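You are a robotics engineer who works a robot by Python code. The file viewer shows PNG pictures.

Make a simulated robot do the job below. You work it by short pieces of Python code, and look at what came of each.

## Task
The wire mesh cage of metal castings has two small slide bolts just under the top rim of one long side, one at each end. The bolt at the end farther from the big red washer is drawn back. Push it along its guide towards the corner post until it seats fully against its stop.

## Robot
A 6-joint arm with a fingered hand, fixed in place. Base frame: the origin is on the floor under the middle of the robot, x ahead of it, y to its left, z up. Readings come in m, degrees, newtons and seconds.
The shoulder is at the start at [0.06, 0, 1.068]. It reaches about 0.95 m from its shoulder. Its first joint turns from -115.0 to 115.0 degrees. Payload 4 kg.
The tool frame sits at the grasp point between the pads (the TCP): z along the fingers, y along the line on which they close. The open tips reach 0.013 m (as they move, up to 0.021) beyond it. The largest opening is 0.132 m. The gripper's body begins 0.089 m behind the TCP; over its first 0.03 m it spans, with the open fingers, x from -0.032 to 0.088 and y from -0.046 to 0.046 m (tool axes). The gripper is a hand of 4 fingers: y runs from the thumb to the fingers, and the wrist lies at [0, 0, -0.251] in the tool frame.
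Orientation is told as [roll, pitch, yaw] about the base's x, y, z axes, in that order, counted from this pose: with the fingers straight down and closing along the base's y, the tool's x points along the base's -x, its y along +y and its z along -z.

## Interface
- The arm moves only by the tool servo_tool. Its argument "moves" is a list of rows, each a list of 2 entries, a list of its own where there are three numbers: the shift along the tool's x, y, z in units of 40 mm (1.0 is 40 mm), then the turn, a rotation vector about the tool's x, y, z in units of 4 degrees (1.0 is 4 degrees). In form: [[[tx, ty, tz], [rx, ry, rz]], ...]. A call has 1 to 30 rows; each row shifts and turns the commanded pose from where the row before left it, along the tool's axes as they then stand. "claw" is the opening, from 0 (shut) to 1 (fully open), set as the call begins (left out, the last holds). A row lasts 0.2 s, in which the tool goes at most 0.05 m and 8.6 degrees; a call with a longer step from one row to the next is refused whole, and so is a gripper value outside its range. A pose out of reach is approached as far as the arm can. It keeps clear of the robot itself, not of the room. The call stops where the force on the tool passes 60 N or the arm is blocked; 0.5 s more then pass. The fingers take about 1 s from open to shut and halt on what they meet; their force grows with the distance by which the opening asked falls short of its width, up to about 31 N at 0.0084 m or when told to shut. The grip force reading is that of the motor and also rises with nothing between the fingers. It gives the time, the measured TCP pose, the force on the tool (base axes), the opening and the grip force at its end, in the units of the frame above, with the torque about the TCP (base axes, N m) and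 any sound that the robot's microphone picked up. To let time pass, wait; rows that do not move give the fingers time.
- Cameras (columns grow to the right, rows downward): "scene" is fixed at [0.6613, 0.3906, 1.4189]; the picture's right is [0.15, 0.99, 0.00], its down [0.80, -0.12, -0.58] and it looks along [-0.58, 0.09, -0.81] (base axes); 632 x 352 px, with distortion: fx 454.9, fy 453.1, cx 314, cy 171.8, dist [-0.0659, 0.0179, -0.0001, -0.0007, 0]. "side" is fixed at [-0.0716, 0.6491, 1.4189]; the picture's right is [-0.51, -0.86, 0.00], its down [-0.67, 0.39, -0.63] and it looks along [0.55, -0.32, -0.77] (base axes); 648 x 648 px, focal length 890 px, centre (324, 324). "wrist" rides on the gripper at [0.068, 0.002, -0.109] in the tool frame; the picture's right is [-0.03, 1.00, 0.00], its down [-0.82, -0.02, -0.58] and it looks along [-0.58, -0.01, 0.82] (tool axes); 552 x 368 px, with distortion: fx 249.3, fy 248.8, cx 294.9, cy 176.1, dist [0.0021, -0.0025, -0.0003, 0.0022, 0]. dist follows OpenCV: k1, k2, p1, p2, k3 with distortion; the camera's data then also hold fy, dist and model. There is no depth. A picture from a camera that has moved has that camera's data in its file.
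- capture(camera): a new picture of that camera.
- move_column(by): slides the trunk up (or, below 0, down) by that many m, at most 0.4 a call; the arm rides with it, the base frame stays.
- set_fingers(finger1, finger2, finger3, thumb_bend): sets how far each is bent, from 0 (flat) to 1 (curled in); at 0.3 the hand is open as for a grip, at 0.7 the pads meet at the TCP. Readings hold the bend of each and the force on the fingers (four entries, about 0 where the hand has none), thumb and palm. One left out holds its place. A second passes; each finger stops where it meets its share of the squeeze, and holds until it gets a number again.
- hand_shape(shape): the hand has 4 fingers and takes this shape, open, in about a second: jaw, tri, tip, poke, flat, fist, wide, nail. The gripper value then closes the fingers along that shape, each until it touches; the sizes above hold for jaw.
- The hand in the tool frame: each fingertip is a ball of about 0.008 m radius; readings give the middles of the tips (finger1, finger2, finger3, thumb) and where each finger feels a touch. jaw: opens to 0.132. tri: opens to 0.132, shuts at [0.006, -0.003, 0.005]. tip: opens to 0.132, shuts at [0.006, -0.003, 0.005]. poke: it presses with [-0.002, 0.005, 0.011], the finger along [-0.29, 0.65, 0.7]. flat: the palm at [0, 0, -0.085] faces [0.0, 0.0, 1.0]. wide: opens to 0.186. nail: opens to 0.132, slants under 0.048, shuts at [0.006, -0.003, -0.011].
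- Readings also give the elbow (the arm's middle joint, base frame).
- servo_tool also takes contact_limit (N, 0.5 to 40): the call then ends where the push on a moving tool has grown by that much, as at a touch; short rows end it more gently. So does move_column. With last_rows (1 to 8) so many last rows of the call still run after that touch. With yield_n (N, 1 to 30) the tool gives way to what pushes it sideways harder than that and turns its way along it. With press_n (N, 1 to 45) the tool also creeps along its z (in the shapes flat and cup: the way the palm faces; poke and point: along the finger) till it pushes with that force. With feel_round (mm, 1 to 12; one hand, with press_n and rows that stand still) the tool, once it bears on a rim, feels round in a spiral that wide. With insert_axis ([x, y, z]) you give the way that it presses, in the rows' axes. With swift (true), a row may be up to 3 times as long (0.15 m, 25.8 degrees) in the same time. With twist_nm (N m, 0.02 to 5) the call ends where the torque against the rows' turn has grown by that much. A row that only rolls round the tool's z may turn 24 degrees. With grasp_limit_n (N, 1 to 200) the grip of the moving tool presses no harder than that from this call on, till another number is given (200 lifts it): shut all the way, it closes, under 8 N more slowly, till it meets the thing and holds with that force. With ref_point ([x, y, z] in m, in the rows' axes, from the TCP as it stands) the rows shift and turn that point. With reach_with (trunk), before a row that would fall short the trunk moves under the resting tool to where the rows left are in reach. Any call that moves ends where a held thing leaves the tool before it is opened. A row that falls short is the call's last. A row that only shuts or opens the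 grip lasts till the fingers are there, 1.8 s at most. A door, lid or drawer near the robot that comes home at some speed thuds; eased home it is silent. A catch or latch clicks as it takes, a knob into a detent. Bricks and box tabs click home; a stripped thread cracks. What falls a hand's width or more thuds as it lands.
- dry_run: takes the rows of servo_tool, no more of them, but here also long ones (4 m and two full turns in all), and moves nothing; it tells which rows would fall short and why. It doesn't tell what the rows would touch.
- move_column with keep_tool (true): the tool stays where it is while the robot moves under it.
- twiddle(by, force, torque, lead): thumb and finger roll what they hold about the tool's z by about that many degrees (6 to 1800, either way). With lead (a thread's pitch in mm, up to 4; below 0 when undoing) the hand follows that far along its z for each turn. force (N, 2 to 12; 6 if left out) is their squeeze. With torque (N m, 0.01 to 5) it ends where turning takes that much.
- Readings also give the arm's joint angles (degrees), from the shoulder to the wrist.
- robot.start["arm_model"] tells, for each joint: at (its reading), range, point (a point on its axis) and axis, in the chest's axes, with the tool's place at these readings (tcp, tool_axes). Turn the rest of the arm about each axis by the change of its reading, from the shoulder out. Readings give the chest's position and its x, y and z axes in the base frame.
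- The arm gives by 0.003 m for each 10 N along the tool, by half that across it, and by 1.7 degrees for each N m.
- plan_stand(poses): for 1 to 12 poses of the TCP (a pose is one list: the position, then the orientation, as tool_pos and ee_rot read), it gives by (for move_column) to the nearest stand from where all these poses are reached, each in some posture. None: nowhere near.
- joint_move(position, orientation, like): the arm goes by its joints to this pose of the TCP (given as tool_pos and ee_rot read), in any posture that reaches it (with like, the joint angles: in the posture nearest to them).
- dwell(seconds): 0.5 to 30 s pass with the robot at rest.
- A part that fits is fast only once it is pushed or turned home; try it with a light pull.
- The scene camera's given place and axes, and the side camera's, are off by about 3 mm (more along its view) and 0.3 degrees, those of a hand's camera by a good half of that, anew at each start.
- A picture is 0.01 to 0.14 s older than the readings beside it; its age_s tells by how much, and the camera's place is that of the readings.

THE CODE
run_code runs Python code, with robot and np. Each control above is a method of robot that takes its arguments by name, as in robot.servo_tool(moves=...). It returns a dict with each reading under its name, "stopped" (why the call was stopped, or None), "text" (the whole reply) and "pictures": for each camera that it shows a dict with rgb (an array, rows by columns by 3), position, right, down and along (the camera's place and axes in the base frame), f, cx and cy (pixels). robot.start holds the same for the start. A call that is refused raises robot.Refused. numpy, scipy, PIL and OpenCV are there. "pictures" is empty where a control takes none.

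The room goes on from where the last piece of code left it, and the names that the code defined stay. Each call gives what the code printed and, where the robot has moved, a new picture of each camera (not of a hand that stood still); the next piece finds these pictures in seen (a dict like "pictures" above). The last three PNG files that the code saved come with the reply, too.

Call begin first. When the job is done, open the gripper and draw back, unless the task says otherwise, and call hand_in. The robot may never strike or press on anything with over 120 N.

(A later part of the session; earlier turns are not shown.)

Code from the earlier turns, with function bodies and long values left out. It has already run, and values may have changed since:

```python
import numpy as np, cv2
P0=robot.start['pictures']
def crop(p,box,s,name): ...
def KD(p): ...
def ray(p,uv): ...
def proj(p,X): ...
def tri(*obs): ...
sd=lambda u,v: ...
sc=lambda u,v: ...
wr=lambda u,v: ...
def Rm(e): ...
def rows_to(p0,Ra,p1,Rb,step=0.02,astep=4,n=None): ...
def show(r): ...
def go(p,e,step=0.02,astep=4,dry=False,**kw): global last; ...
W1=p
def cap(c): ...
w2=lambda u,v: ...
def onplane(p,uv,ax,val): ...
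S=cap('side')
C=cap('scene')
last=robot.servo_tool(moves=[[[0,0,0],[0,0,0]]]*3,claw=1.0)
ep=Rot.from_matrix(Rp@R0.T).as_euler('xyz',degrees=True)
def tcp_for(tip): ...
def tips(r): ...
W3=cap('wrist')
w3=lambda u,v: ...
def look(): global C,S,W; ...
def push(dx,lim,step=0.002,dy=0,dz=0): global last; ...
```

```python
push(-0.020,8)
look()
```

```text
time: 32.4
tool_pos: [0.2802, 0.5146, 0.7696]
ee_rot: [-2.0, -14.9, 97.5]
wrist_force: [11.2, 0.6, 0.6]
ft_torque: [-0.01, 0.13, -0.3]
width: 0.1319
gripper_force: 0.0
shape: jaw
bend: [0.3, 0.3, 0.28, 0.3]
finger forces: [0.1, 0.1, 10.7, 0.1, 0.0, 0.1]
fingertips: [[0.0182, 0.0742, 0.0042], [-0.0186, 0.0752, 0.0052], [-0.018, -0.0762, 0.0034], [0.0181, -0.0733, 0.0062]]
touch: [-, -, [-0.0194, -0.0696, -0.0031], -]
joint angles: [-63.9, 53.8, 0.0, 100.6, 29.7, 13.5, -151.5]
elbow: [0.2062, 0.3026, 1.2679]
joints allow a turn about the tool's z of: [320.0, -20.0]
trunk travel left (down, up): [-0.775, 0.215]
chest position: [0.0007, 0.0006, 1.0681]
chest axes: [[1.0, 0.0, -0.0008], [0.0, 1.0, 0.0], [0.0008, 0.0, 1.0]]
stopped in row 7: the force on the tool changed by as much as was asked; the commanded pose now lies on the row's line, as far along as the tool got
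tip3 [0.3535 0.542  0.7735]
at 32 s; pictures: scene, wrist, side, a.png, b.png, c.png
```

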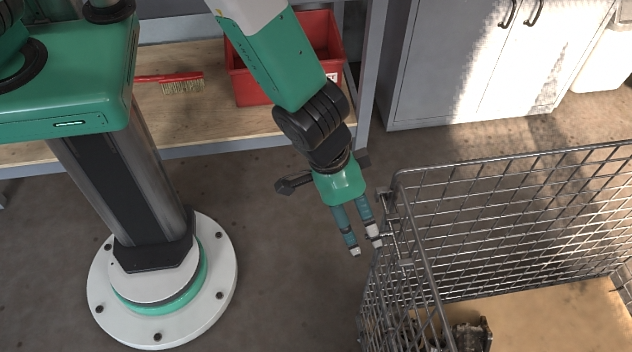

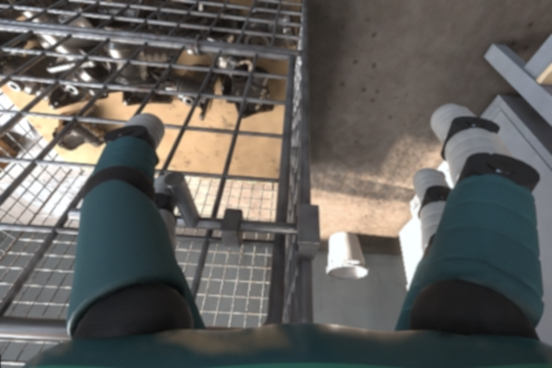

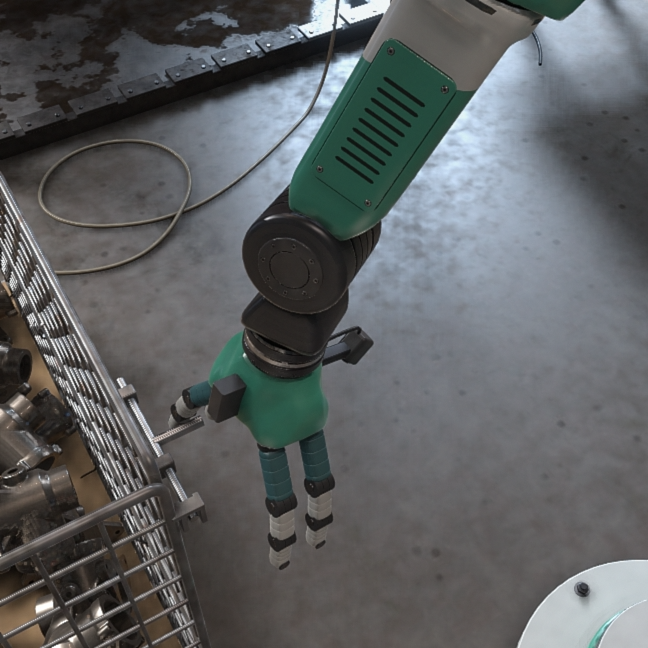

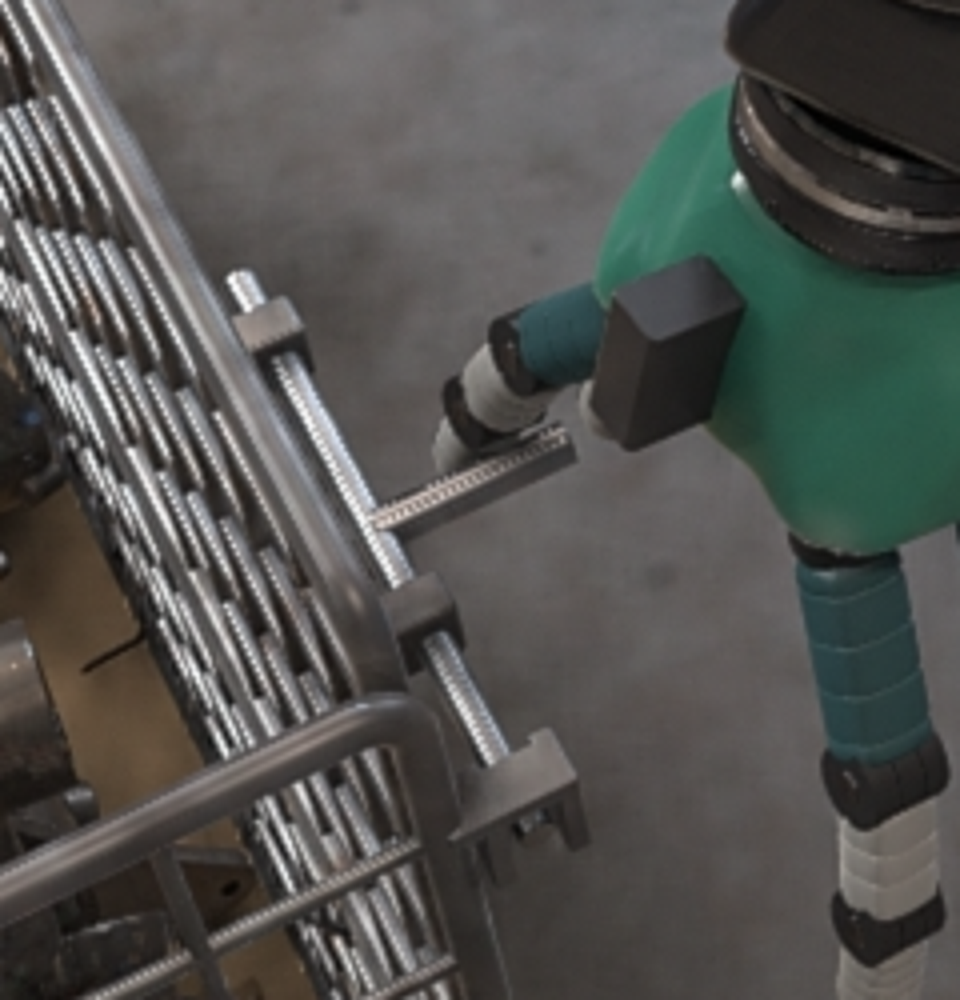

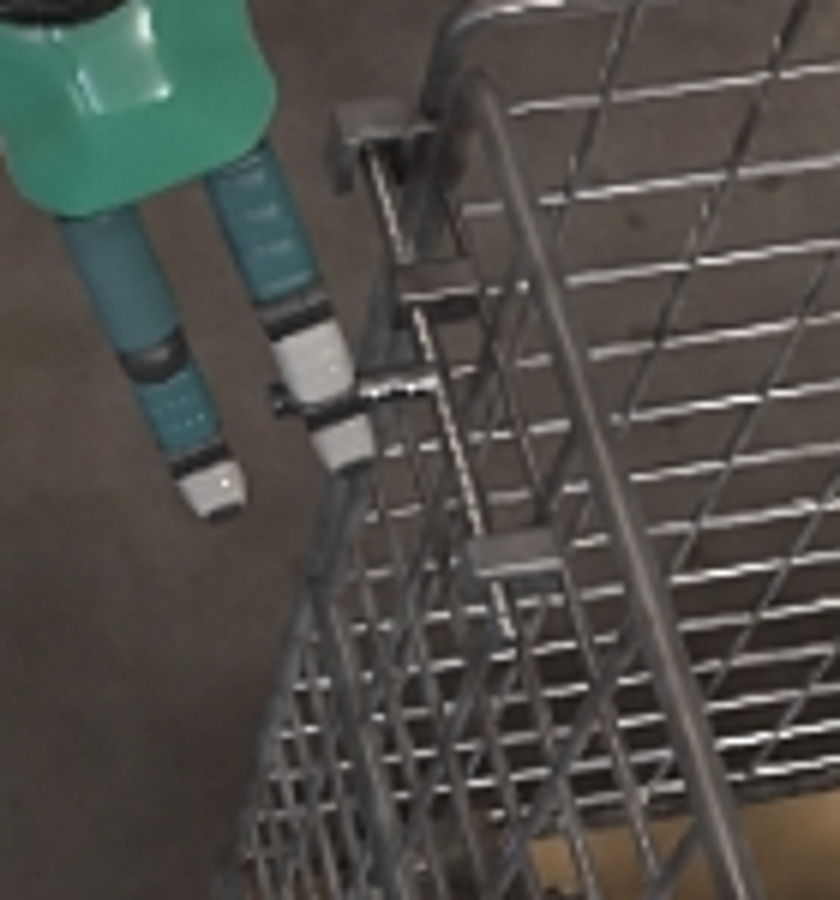

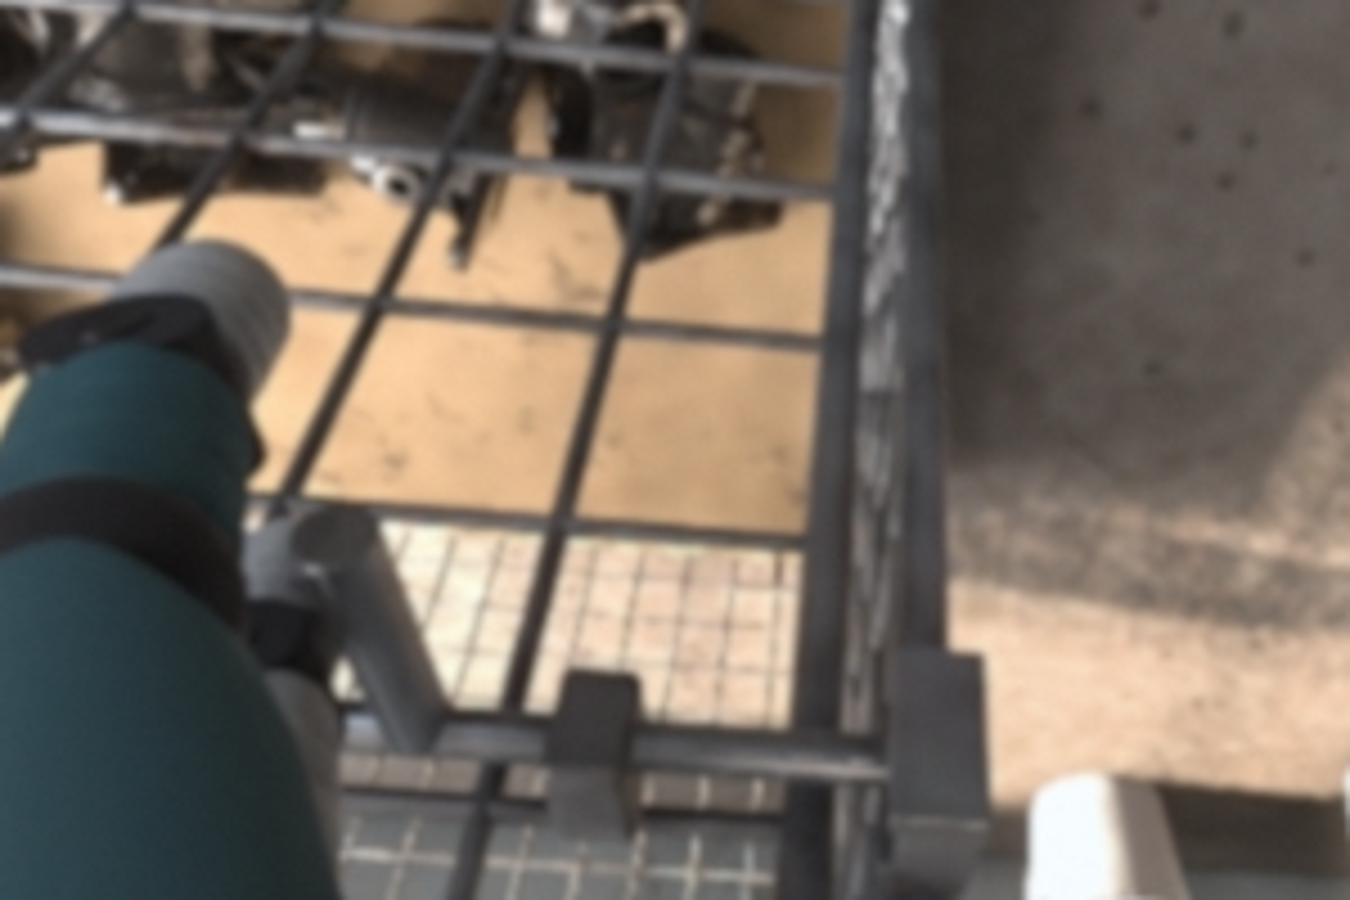

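```python
from scipy.ndimage import map_coordinates
def tailx(S):
    # brightness along the rod's axis, seen from the side camera
    a=onplane(*sd(230,170),2,0.779); b=onplane(*sd(587,835),2,0.779)
    xs=np.arange(0.47,0.40,-0.0002)
    Pts=np.array([a+(b-a)*(x-a[0])/(b[0]-a[0]) for x in xs])
    g=S['rgb'].astype(float).mean(2)
    v=np.mean([map_coordinates(g,proj(S,Pts+[0,dy,0])[:,::-1].T,order=1) for dy in(-0.001,0,0.001)],0)
    i=np.argmax(v>150); return round(xs[i],4)
print('start',tailx(P0['side']),'now',tailx(S))
Sa=S
push(-0.012,9,step=0.001)
look();print(tailx(S))
```

```text
start 0.4524 now 0.42
time: 34.5
tool_pos: [0.2812, 0.5162, 0.7705]
ee_rot: [-1.9, -15.5, 96.8]
wrist_force: [14.8, 1.0, 1.1]
ft_torque: [0.04, 0.08, -0.34]
width: 0.1317
gripper_force: 0.1
shape: jaw
bend: [0.3, 0.3, 0.3, 0.3]
finger forces: [0.1, 0.0, 15.3, 0.0, 0.0, 0.1]
fingertips: [[0.0182, 0.0742, 0.0042], [-0.0186, 0.0752, 0.0052], [-0.0182, -0.073, 0.0056], [0.0181, -0.0733, 0.0062]]
touch: [-, -, [-0.0189, -0.0668, -0.0017], -]
joint angles: [-63.8, 53.7, 0.0, 100.8, 31.3, 12.9, -152.5]
elbow: [0.2087, 0.3014, 1.2677]
joints allow a turn about the tool's z of: [320.0, -20.0]
trunk travel left (down, up): [-0.775, 0.215]
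chest position: [0.001, 0.0007, 1.0681]
chest axes: [[1.0, 0.0, -0.0012], [0.0, 1.0, -0.0001], [0.0012, 0.0001, 1.0]]
stopped in row 8: the force on the tool changed by as much as was asked; the commanded pose now lies on the row's line, as far along as the tool got
tip3 [0.3517 0.5431 0.7723]
0.42
at 35 s; pictures: scene, wrist, side, a.png, b.png, c.png
```

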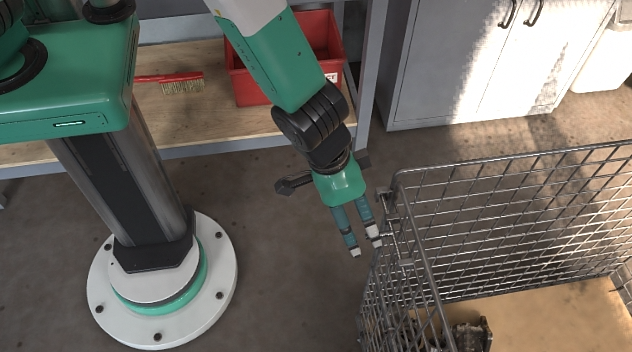

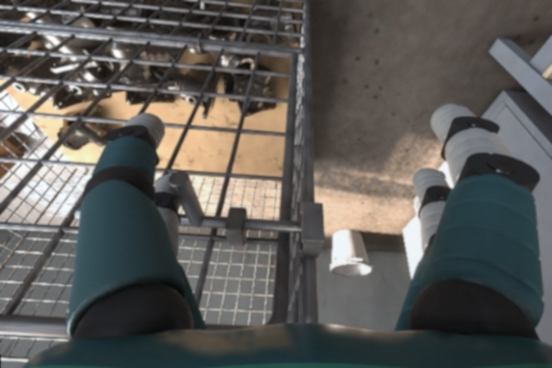

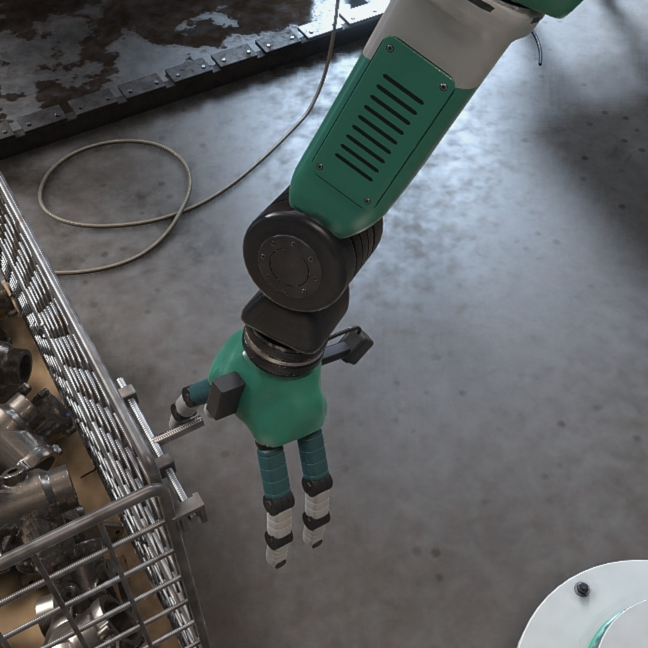

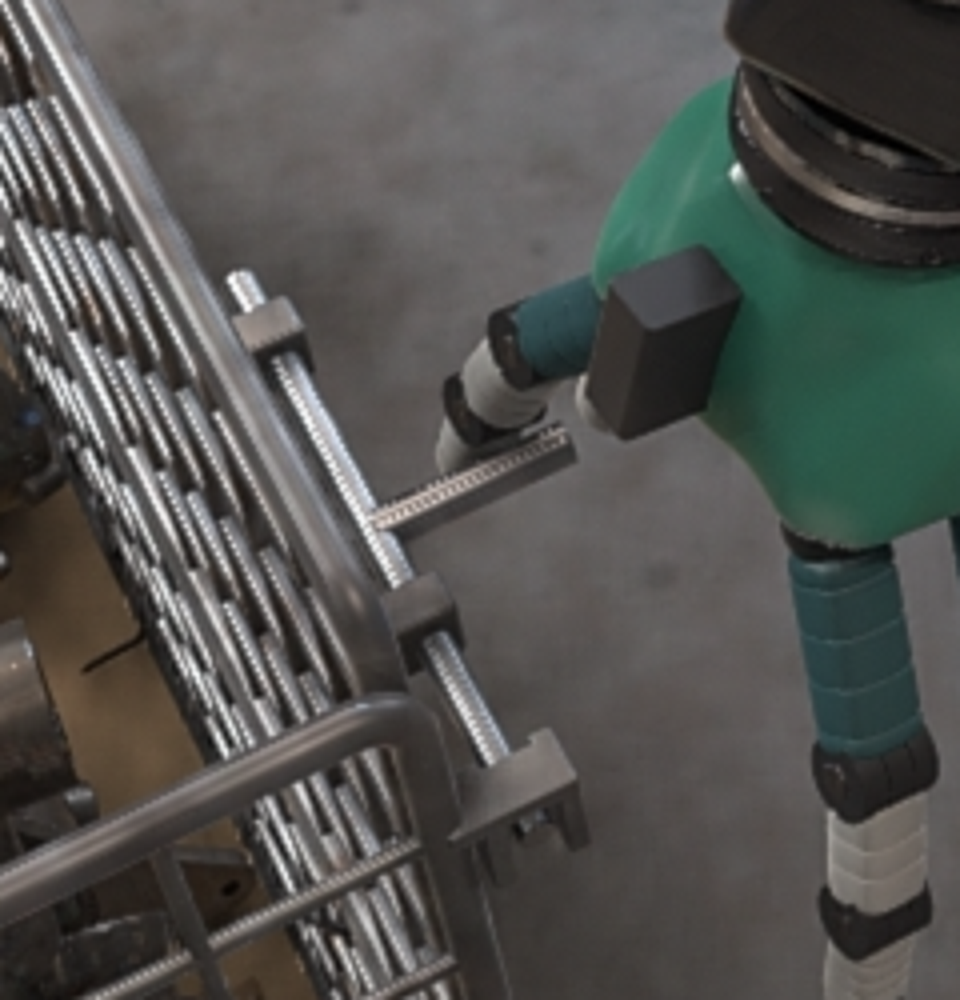

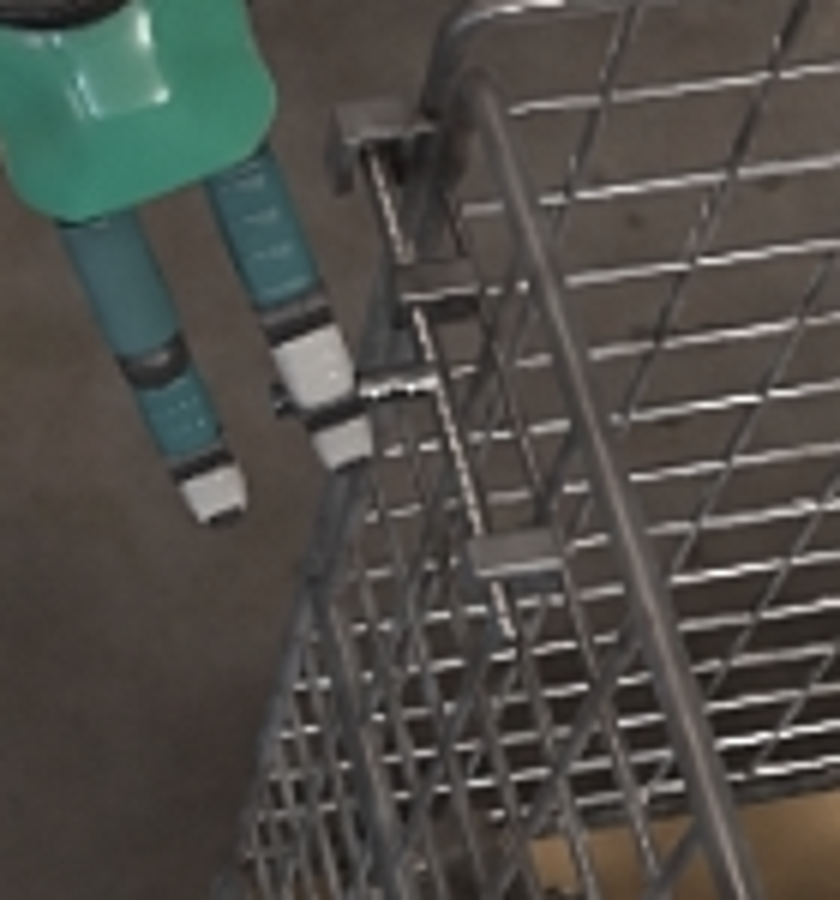

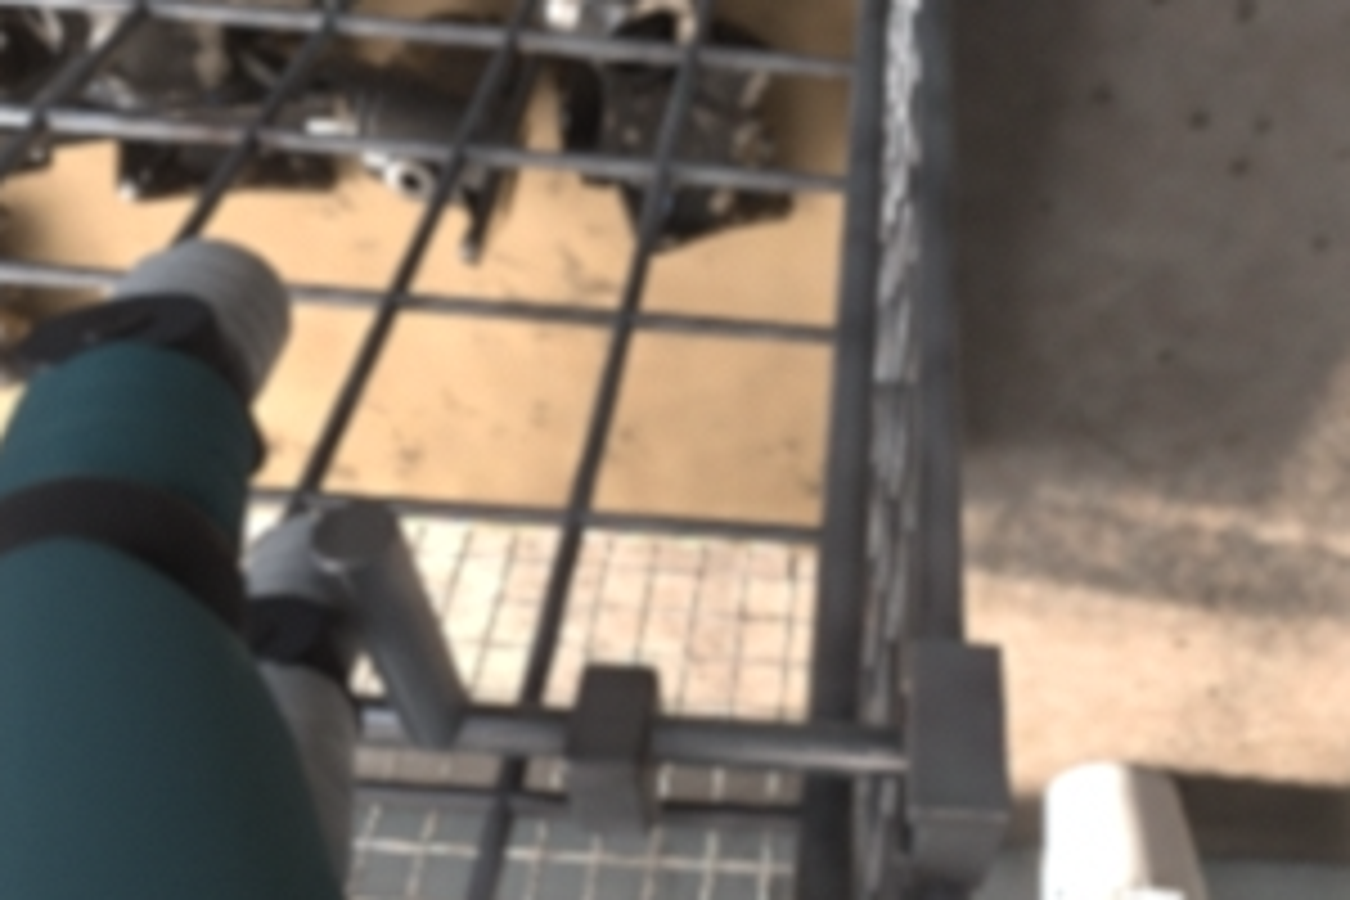

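```python
p=np.array(last['tool_pos'])
go(p+[0.018,-0.002,0],ep,step=0.004)
go(p+[0.018,-0.03,0.07],ep,step=0.01)
S=cap('side');print(tailx(S))
go([0.33,0.45,0.93],[0,0,90])
# far bolt estimate
print(onplane(W1,(551-650/2.5,367-406/2.5),2,0.778),onplane(W1,(551-618/2.5,367-406/2.5),2,0.778),onplane(W1,(551-635/2.5,367-385/2.5),2,0.785))
for pos,e in [([0.85,0.40,0.90],[0,-40,20]),([0.90,0.40,0.90],[0,-50,20]),([0.95,0.35,0.90],[0,-55,25])]:
    rows=rows_to(last['tool_pos'],Rm(last['ee_rot']),pos,Rm(e),0.03,6)
    print(len(rows),robot.dry_run(moves=rows)['text'])
```

```text
{'time': 36.1, 'stopped': None, 'tool_pos': [0.2953, 0.5113, 0.7716], 'ee_rot': [-2.3, -14.5, 99.9], 'wrist_force': [2.0, -0.7, 1.5], 'ft_torque': [0.05, -0.01, -0.08], 'finger forces': [0.1, 0.0, 2.3, 0.0, 0.1, 0.0], 'joint angles': [-62.3, 54.3, 0.0, 99.0, 27.0, 15.4, -152.6], 'elbow': [0.2181, 0.302, 1.2671]}
{'time': 38.2, 'stopped': None, 'tool_pos': [0.2997, 0.4861, 0.8394], 'ee_rot': [-2.2, -14.4, 98.5], 'wrist_force': [-0.2, 0.0, 0.6], 'ft_torque': [0.05, -0.02, 0.01], 'finger forces': [0.0, 0.0, 0.1, 0.0, 0.0, 0.0], 'joint angles': [-60.6, 44.3, 0.0, 104.8, 21.8, 19.3, -147.4], 'elbow': [0.2099, 0.2636, 1.3221]}
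0.42
{'time': 39.9, 'stopped': None, 'tool_pos': [0.3296, 0.4505, 0.9305], 'ee_rot': [0.1, -0.2, 90.0], 'wrist_force': [0.0, 0.0, -0.3], 'ft_torque': [0.01, 0.01, -0.01], 'finger forces': [0.0, 0.0, 0.0, 0.0, 0.0, 0.0], 'joint angles': [-59.0, 38.7, 0.0, 91.9, 0.4, 49.1, -121.2], 'elbow': [0.2013, 0.2339, 1.3497]}
[1.1769 0.5257 0.778 ] [1.1722 0.5656 0.778 ] [1.2417 0.5549 0.785 ]
18 would fall short: row 17, 18 (row 17: the arm is stretched; short by 0.022 m and 3.0 degrees; no clear posture reaches the last pose from here; with reach_with the robot looks for a place from which the rows are in reach)
fingertips at the last pose, as now bent (base frame): [[0.814, 0.464, 0.882], [0.84, 0.474, 0.905], [0.89, 0.334, 0.905], [0.864, 0.325, 0.881]]
20 would fall short: row 18, 19, 20 (row 18: the arm is stretched; short by 0.012 m and 2.0 degrees; no clear posture reaches the last pose from here; with reach_with the robot looks for a place from which the rows are in reach)
fingertips at the last pose, as now bent (base frame): [[0.867, 0.465, 0.88], [0.888, 0.473, 0.907], [0.938, 0.334, 0.907], [0.917, 0.326, 0.879]]
21 would fall short: row 19, 20, 21 (row 19: the arm is stretched; short by 0.031 m and 4.0 degrees; no clear posture reaches the last pose from here; with reach_with the robot looks for a place from which the rows are in reach)
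fingertips at the last pose, as now bent (base frame): [[0.912, 0.413, 0.879], [0.931, 0.421, 0.908], [0.993, 0.287, 0.908], [0.975, 0.279, 0.878]]
at 40 s; pictures: scene, wrist, side
```

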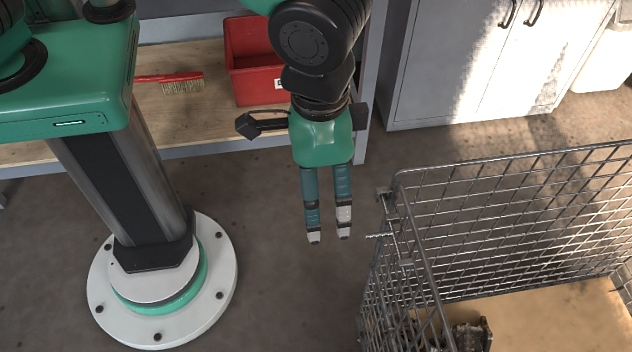

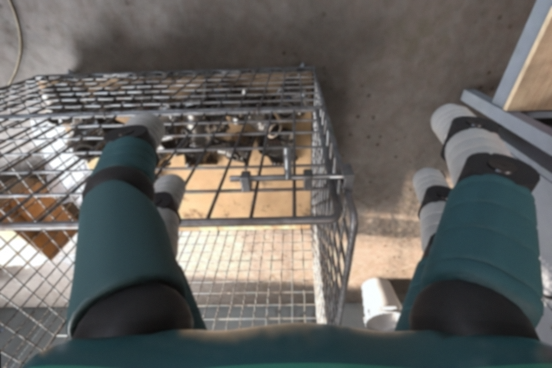

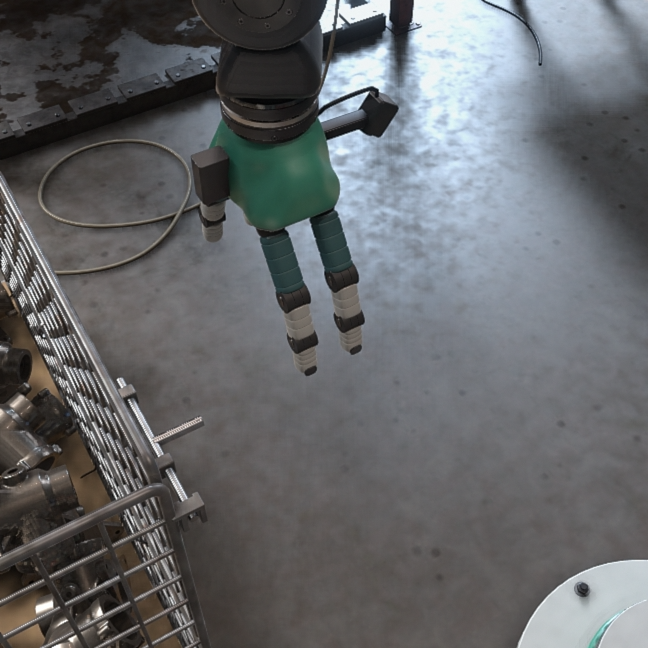

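```python
Wn=cap('wrist')
go([0.55,0.38,0.97],[0,-25,40],step=0.025,astep=5)
go([0.84,0.33,0.98],[0,-45,25],dry=True)
go([0.84,0.33,0.98],[0,-45,25],step=0.025,astep=5)
def avg(c,n=6):
    ps=[cap(c) for i in range(n)];p=dict(ps[-1]);p['rgb']=np.mean([q['rgb'] for q in ps],0).astype(np.uint8);return p
WF=avg('wrist')
u,v=proj(WF,[1.18,0.569,0.779])[0];print(u,v)
u=int(u);v=int(v);boxF=(u-50,v-40,u+50,v+40)
crop(WF,boxF,12,'a.png')
```

```text
{'time': 43.0, 'stopped': None, 'tool_pos': [0.5511, 0.3792, 0.9666], 'ee_rot': [0.2, -25.0, 40.0], 'wrist_force': [0.3, -0.8, -0.9], 'ft_torque': [0.0, -0.04, -0.04], 'finger forces': [0.0, 0.0, 0.0, 0.1, 0.1, 0.1], 'joint angles': [-37.3, 36.3, 0.0, 93.9, 2.8, 25.0, -95.0], 'elbow': [0.2699, 0.1568, 1.3576]}
every row is in reach
fingertips at the last pose, as now bent (base frame): [[0.798, 0.393, 0.964], [0.821, 0.403, 0.99], [0.883, 0.269, 0.99], [0.861, 0.259, 0.964]]
{'time': 46.0, 'stopped': None, 'tool_pos': [0.8378, 0.3291, 0.9798], 'ee_rot': [-0.3, -44.6, 24.9], 'wrist_force': [-0.4, 0.5, 0.2], 'ft_torque': [-0.03, -0.01, -0.01], 'finger forces': [0.0, 0.0, 0.0, 0.1, 0.1, 0.1], 'joint angles': [-22.6, 65.0, 0.0, 39.8, 2.6, 30.5, -93.9], 'elbow': [0.4017, 0.1428, 1.1963]}
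329.0714732565364 116.91043752980059
at 46 s; pictures: scene, wrist, side, a.png
```

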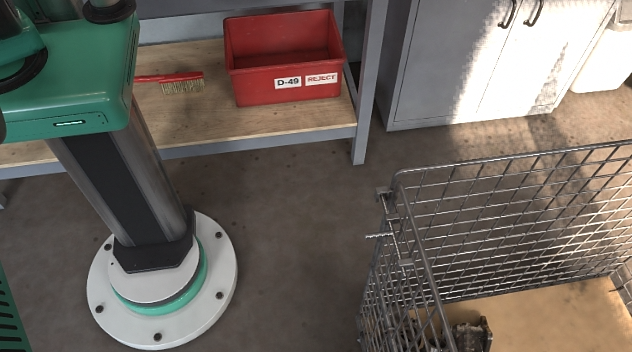

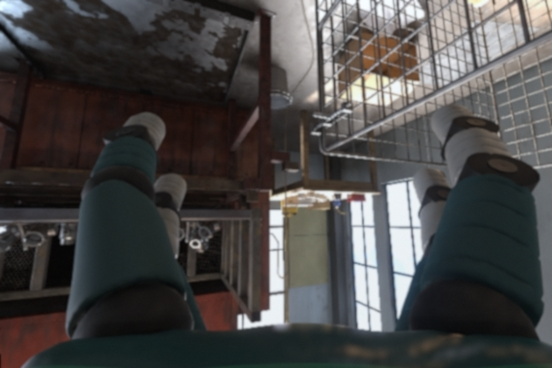

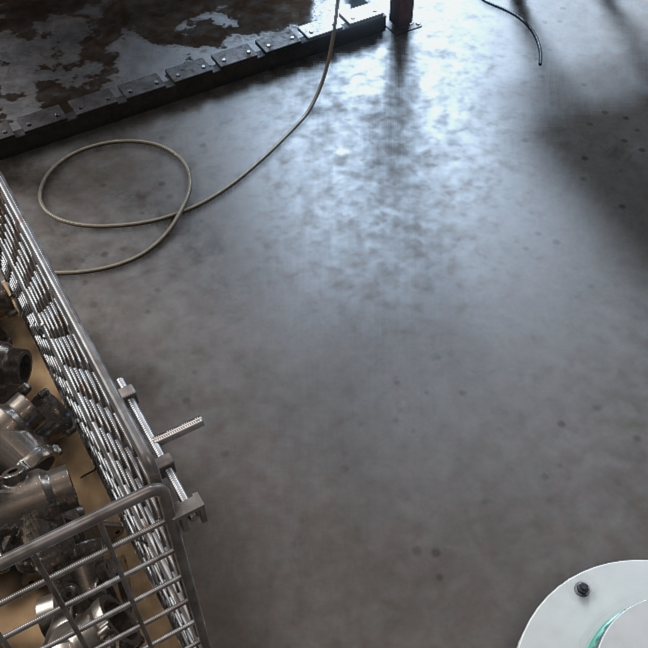

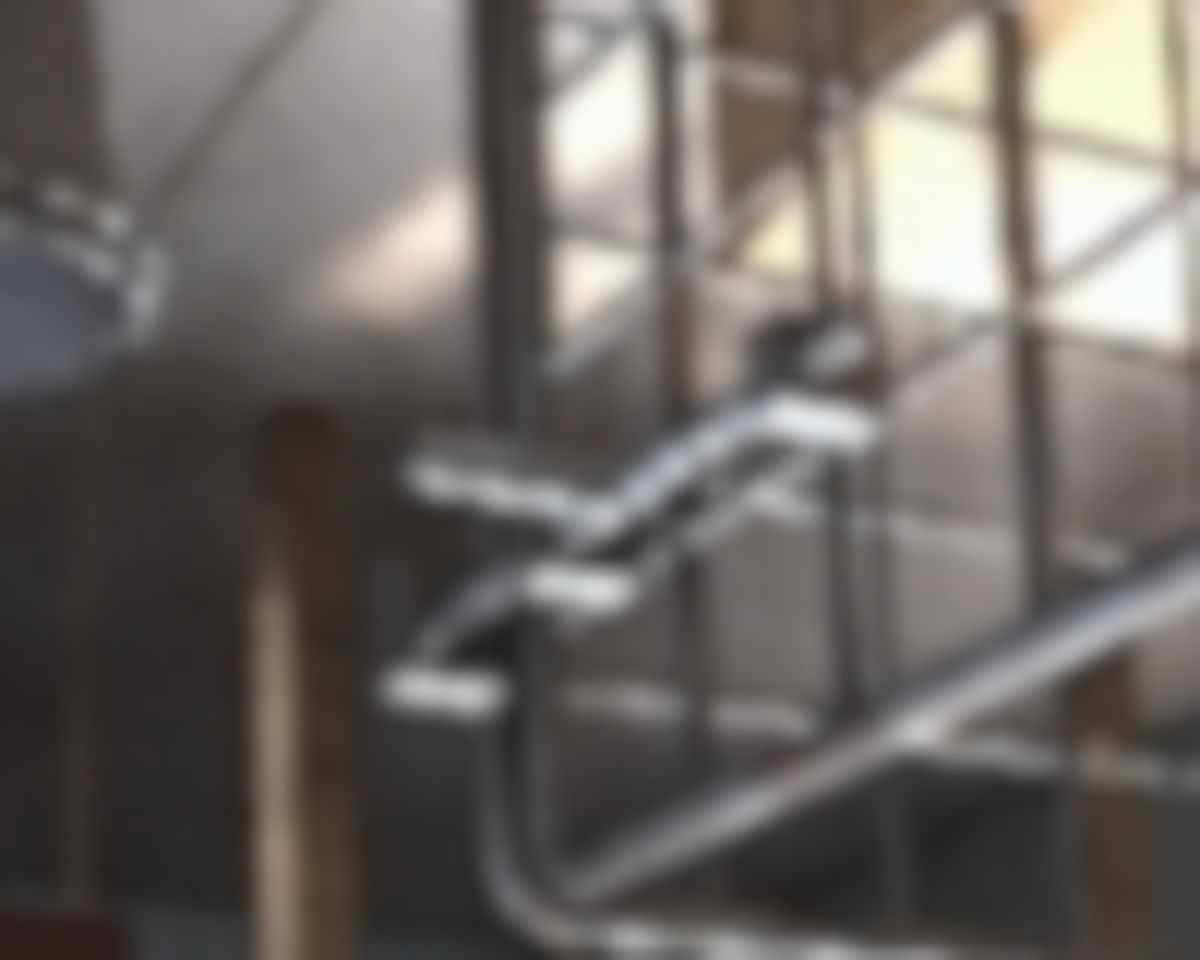

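```python
wf=lambda u,v:(WF,(boxF[0]+u/12-.5,boxF[1]+v/12-.5))
for n,uv,z in [('rear guide top',(820,422),0.7865),('front guide top',(580,588),0.7865),('keeper top',(443,692),0.790),('handle end top',(415,472),0.783),('handle mid',(500,494),0.783),('handle root top',(590,515),0.783),('tail',(845,340),0.780)]:
    print(n,onplane(*wf(*uv),2,z))
SF=avg('side');CF=avg('scene')
crop(SF,(90,350,240,540),6,'a.png')
s2=lambda u,v:(SF,(60+u/4-.5,310+v/4-.5))
for n,uv,z in [('rear guide top',(268,322),0.7865),('front guide top',(420,598),0.7865),('keeper top',(520,780),0.790),('handle end top',(567,437),0.783),('handle root top',(378,520),0.783),('tail',(238,275),0.780),('tip',(530,826),0.779)]:
    print('near',n,onplane(*s2(*uv),2,z))
```

```text
rear guide top [1.1241 0.5773 0.7865]
front guide top [1.2054 0.578  0.7865]
keeper top [1.2596 0.5766 0.79  ]
handle end top [1.1755 0.5256 0.783 ]
handle mid [1.1783 0.5449 0.783 ]
handle root top [1.1806 0.5655 0.783 ]
tail [1.1076 0.571  0.78  ]
near rear guide top [0.3986 0.5715 0.7865]
near front guide top [0.3187 0.5712 0.7865]
near keeper top [0.2689 0.5715 0.79  ]
near handle end top [0.3412 0.5278 0.783 ]
near handle root top [0.3425 0.5707 0.783 ]
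near tail [0.4186 0.5715 0.78  ]
near tip [0.2646 0.5727 0.779 ]
at 46 s; pictures: a.png
```

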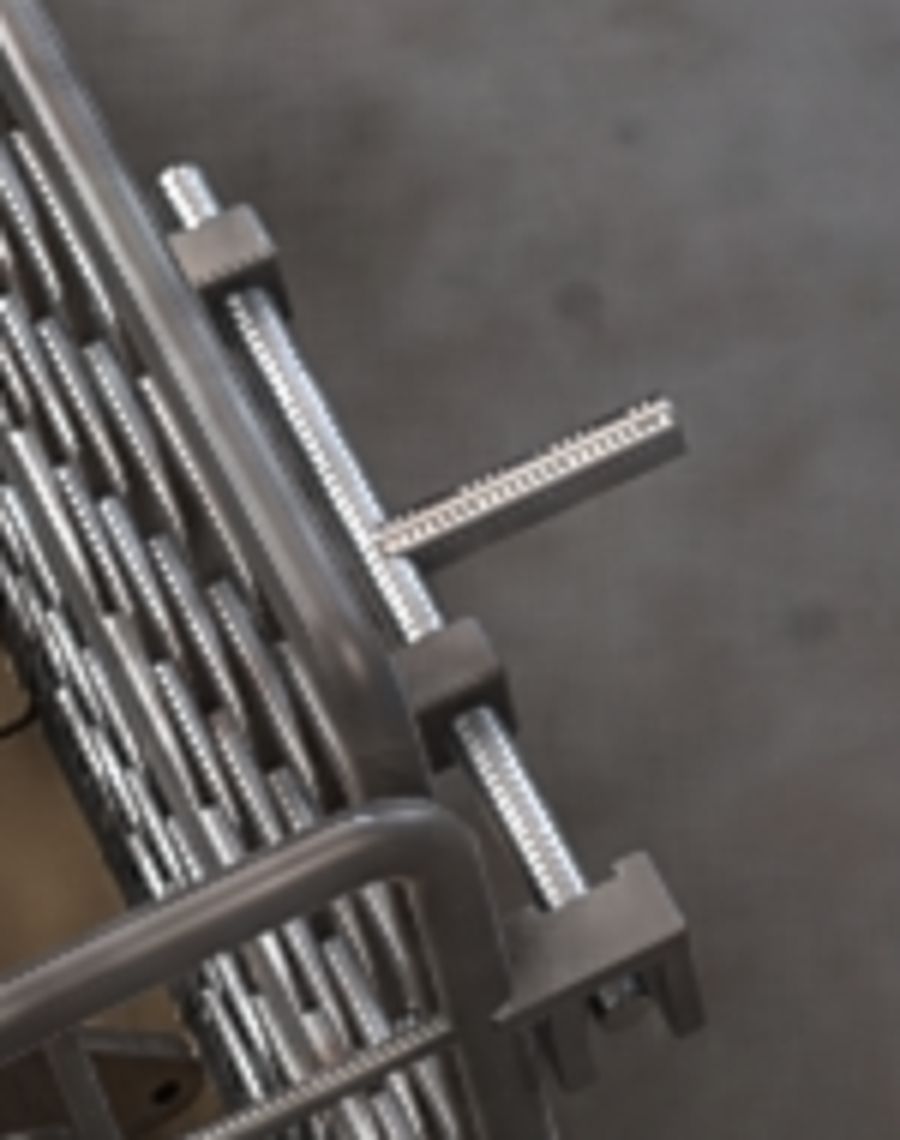

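```python
go([0.55,0.36,0.98],[0,-20,20],step=0.025,astep=5)
go([0.30,0.36,0.98],[0,0,0],step=0.025,astep=5,claw=1.0)
last=robot.dwell(seconds=2);print(last['text'])
S=cap('side');print('tail start',tailx(P0['side']),'tail now',tailx(S))
crop(S,(90,350,240,540),5,'a.png')
```

```text
{'time': 48.8, 'stopped': None, 'tool_pos': [0.5523, 0.3607, 0.9811], 'ee_rot': [0.4, -20.4, 19.7], 'wrist_force': [0.2, 0.4, 0.6], 'ft_torque': [-0.01, -0.02, -0.02], 'finger forces': [0.1, 0.0, 0.1, 0.0, 0.0, 0.0], 'joint angles': [-38.8, 36.2, 0.0, 89.4, -10.8, 35.4, -63.1], 'elbow': [0.262, 0.1655, 1.3615]}
{'time': 51.5, 'stopped': None, 'tool_pos': [0.3004, 0.3574, 0.9781], 'ee_rot': [-0.1, -0.2, 0.2], 'wrist_force': [-0.4, -0.1, -0.1], 'ft_torque': [0.0, 0.0, 0.0], 'finger forces': [0.0, 0.0, 0.1, 0.1, 0.1, 0.0], 'joint angles': [-56.5, 23.3, 0.0, 110.6, -0.4, 46.0, -33.4], 'elbow': [0.1643, 0.1548, 1.415]}
time: 53.5
tool_pos: [0.3006, 0.3575, 0.9783]
ee_rot: [-0.1, -0.2, 0.2]
wrist_force: [0.0, 1.2, 0.6]
mean force: [0.01, -0.16, 0.03]
ft_torque: [0.02, 0.02, 0.0]
width: 0.1317
gripper_force: 0.1
shape: jaw
bend: [0.3, 0.3, 0.3, 0.3]
finger forces: [0.0, 0.0, 0.0, 0.0, 0.0, 0.1]
fingertips: [[0.0182, 0.0742, 0.0042], [-0.0186, 0.0752, 0.0052], [-0.0178, -0.0741, 0.0051], [0.0181, -0.0733, 0.0062]]
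joint angles: [-56.4, 23.3, 0.0, 110.6, -0.3, 46.1, -33.6]
elbow: [0.1643, 0.1548, 1.415]
trunk travel left (down, up): [-0.775, 0.215]
chest position: [-0.0002, -0.0008, 1.0686]
chest axes: [[1.0, 0.0, 0.0], [0.0, 1.0, 0.0], [0.0, 0.0, 1.0]]
tail start 0.4524 tail now 0.42
at 54 s; pictures: scene, wrist, side, a.png
```

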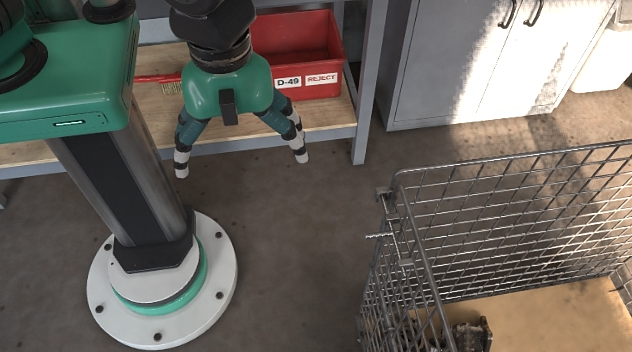

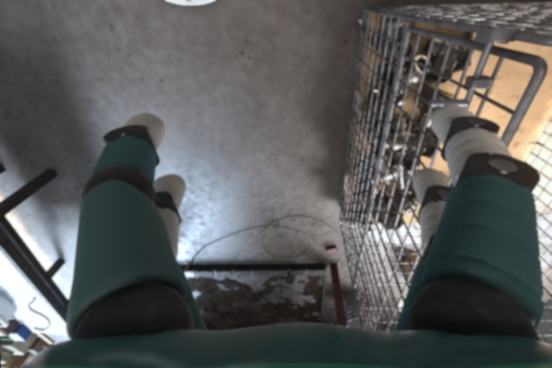

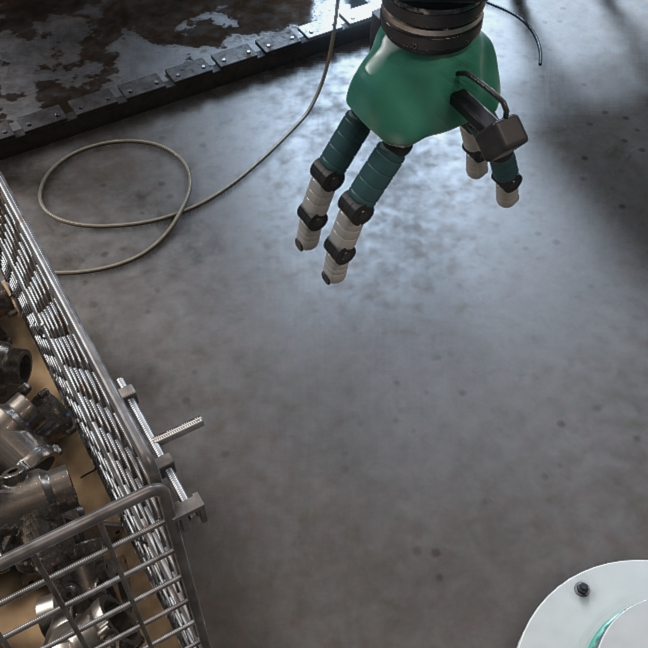

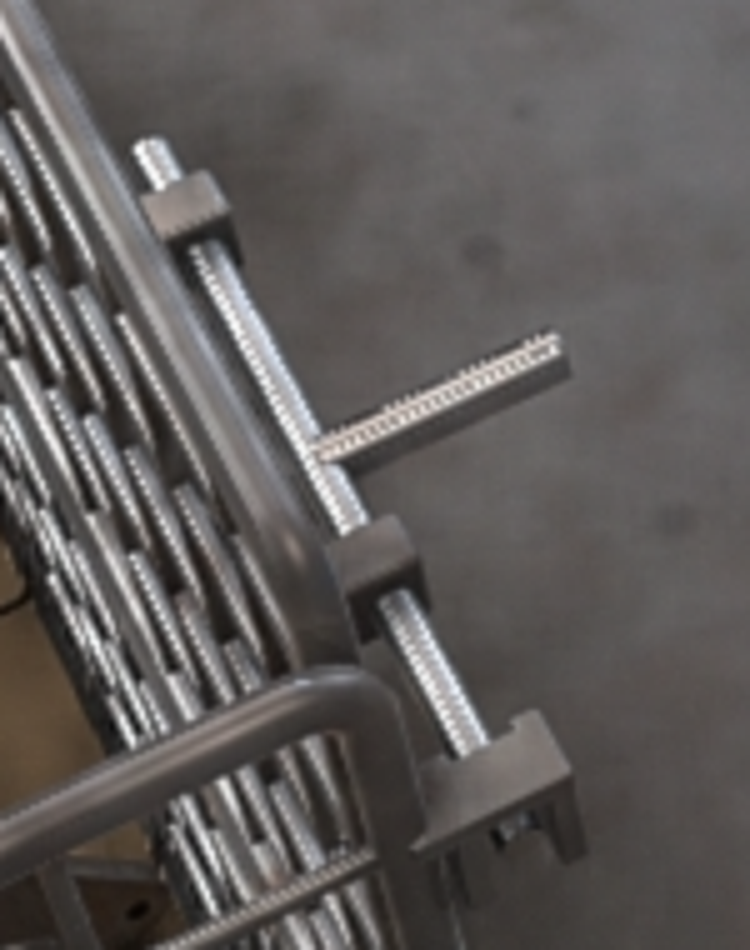

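Request:
hand_in()

```text
Handed in.
```

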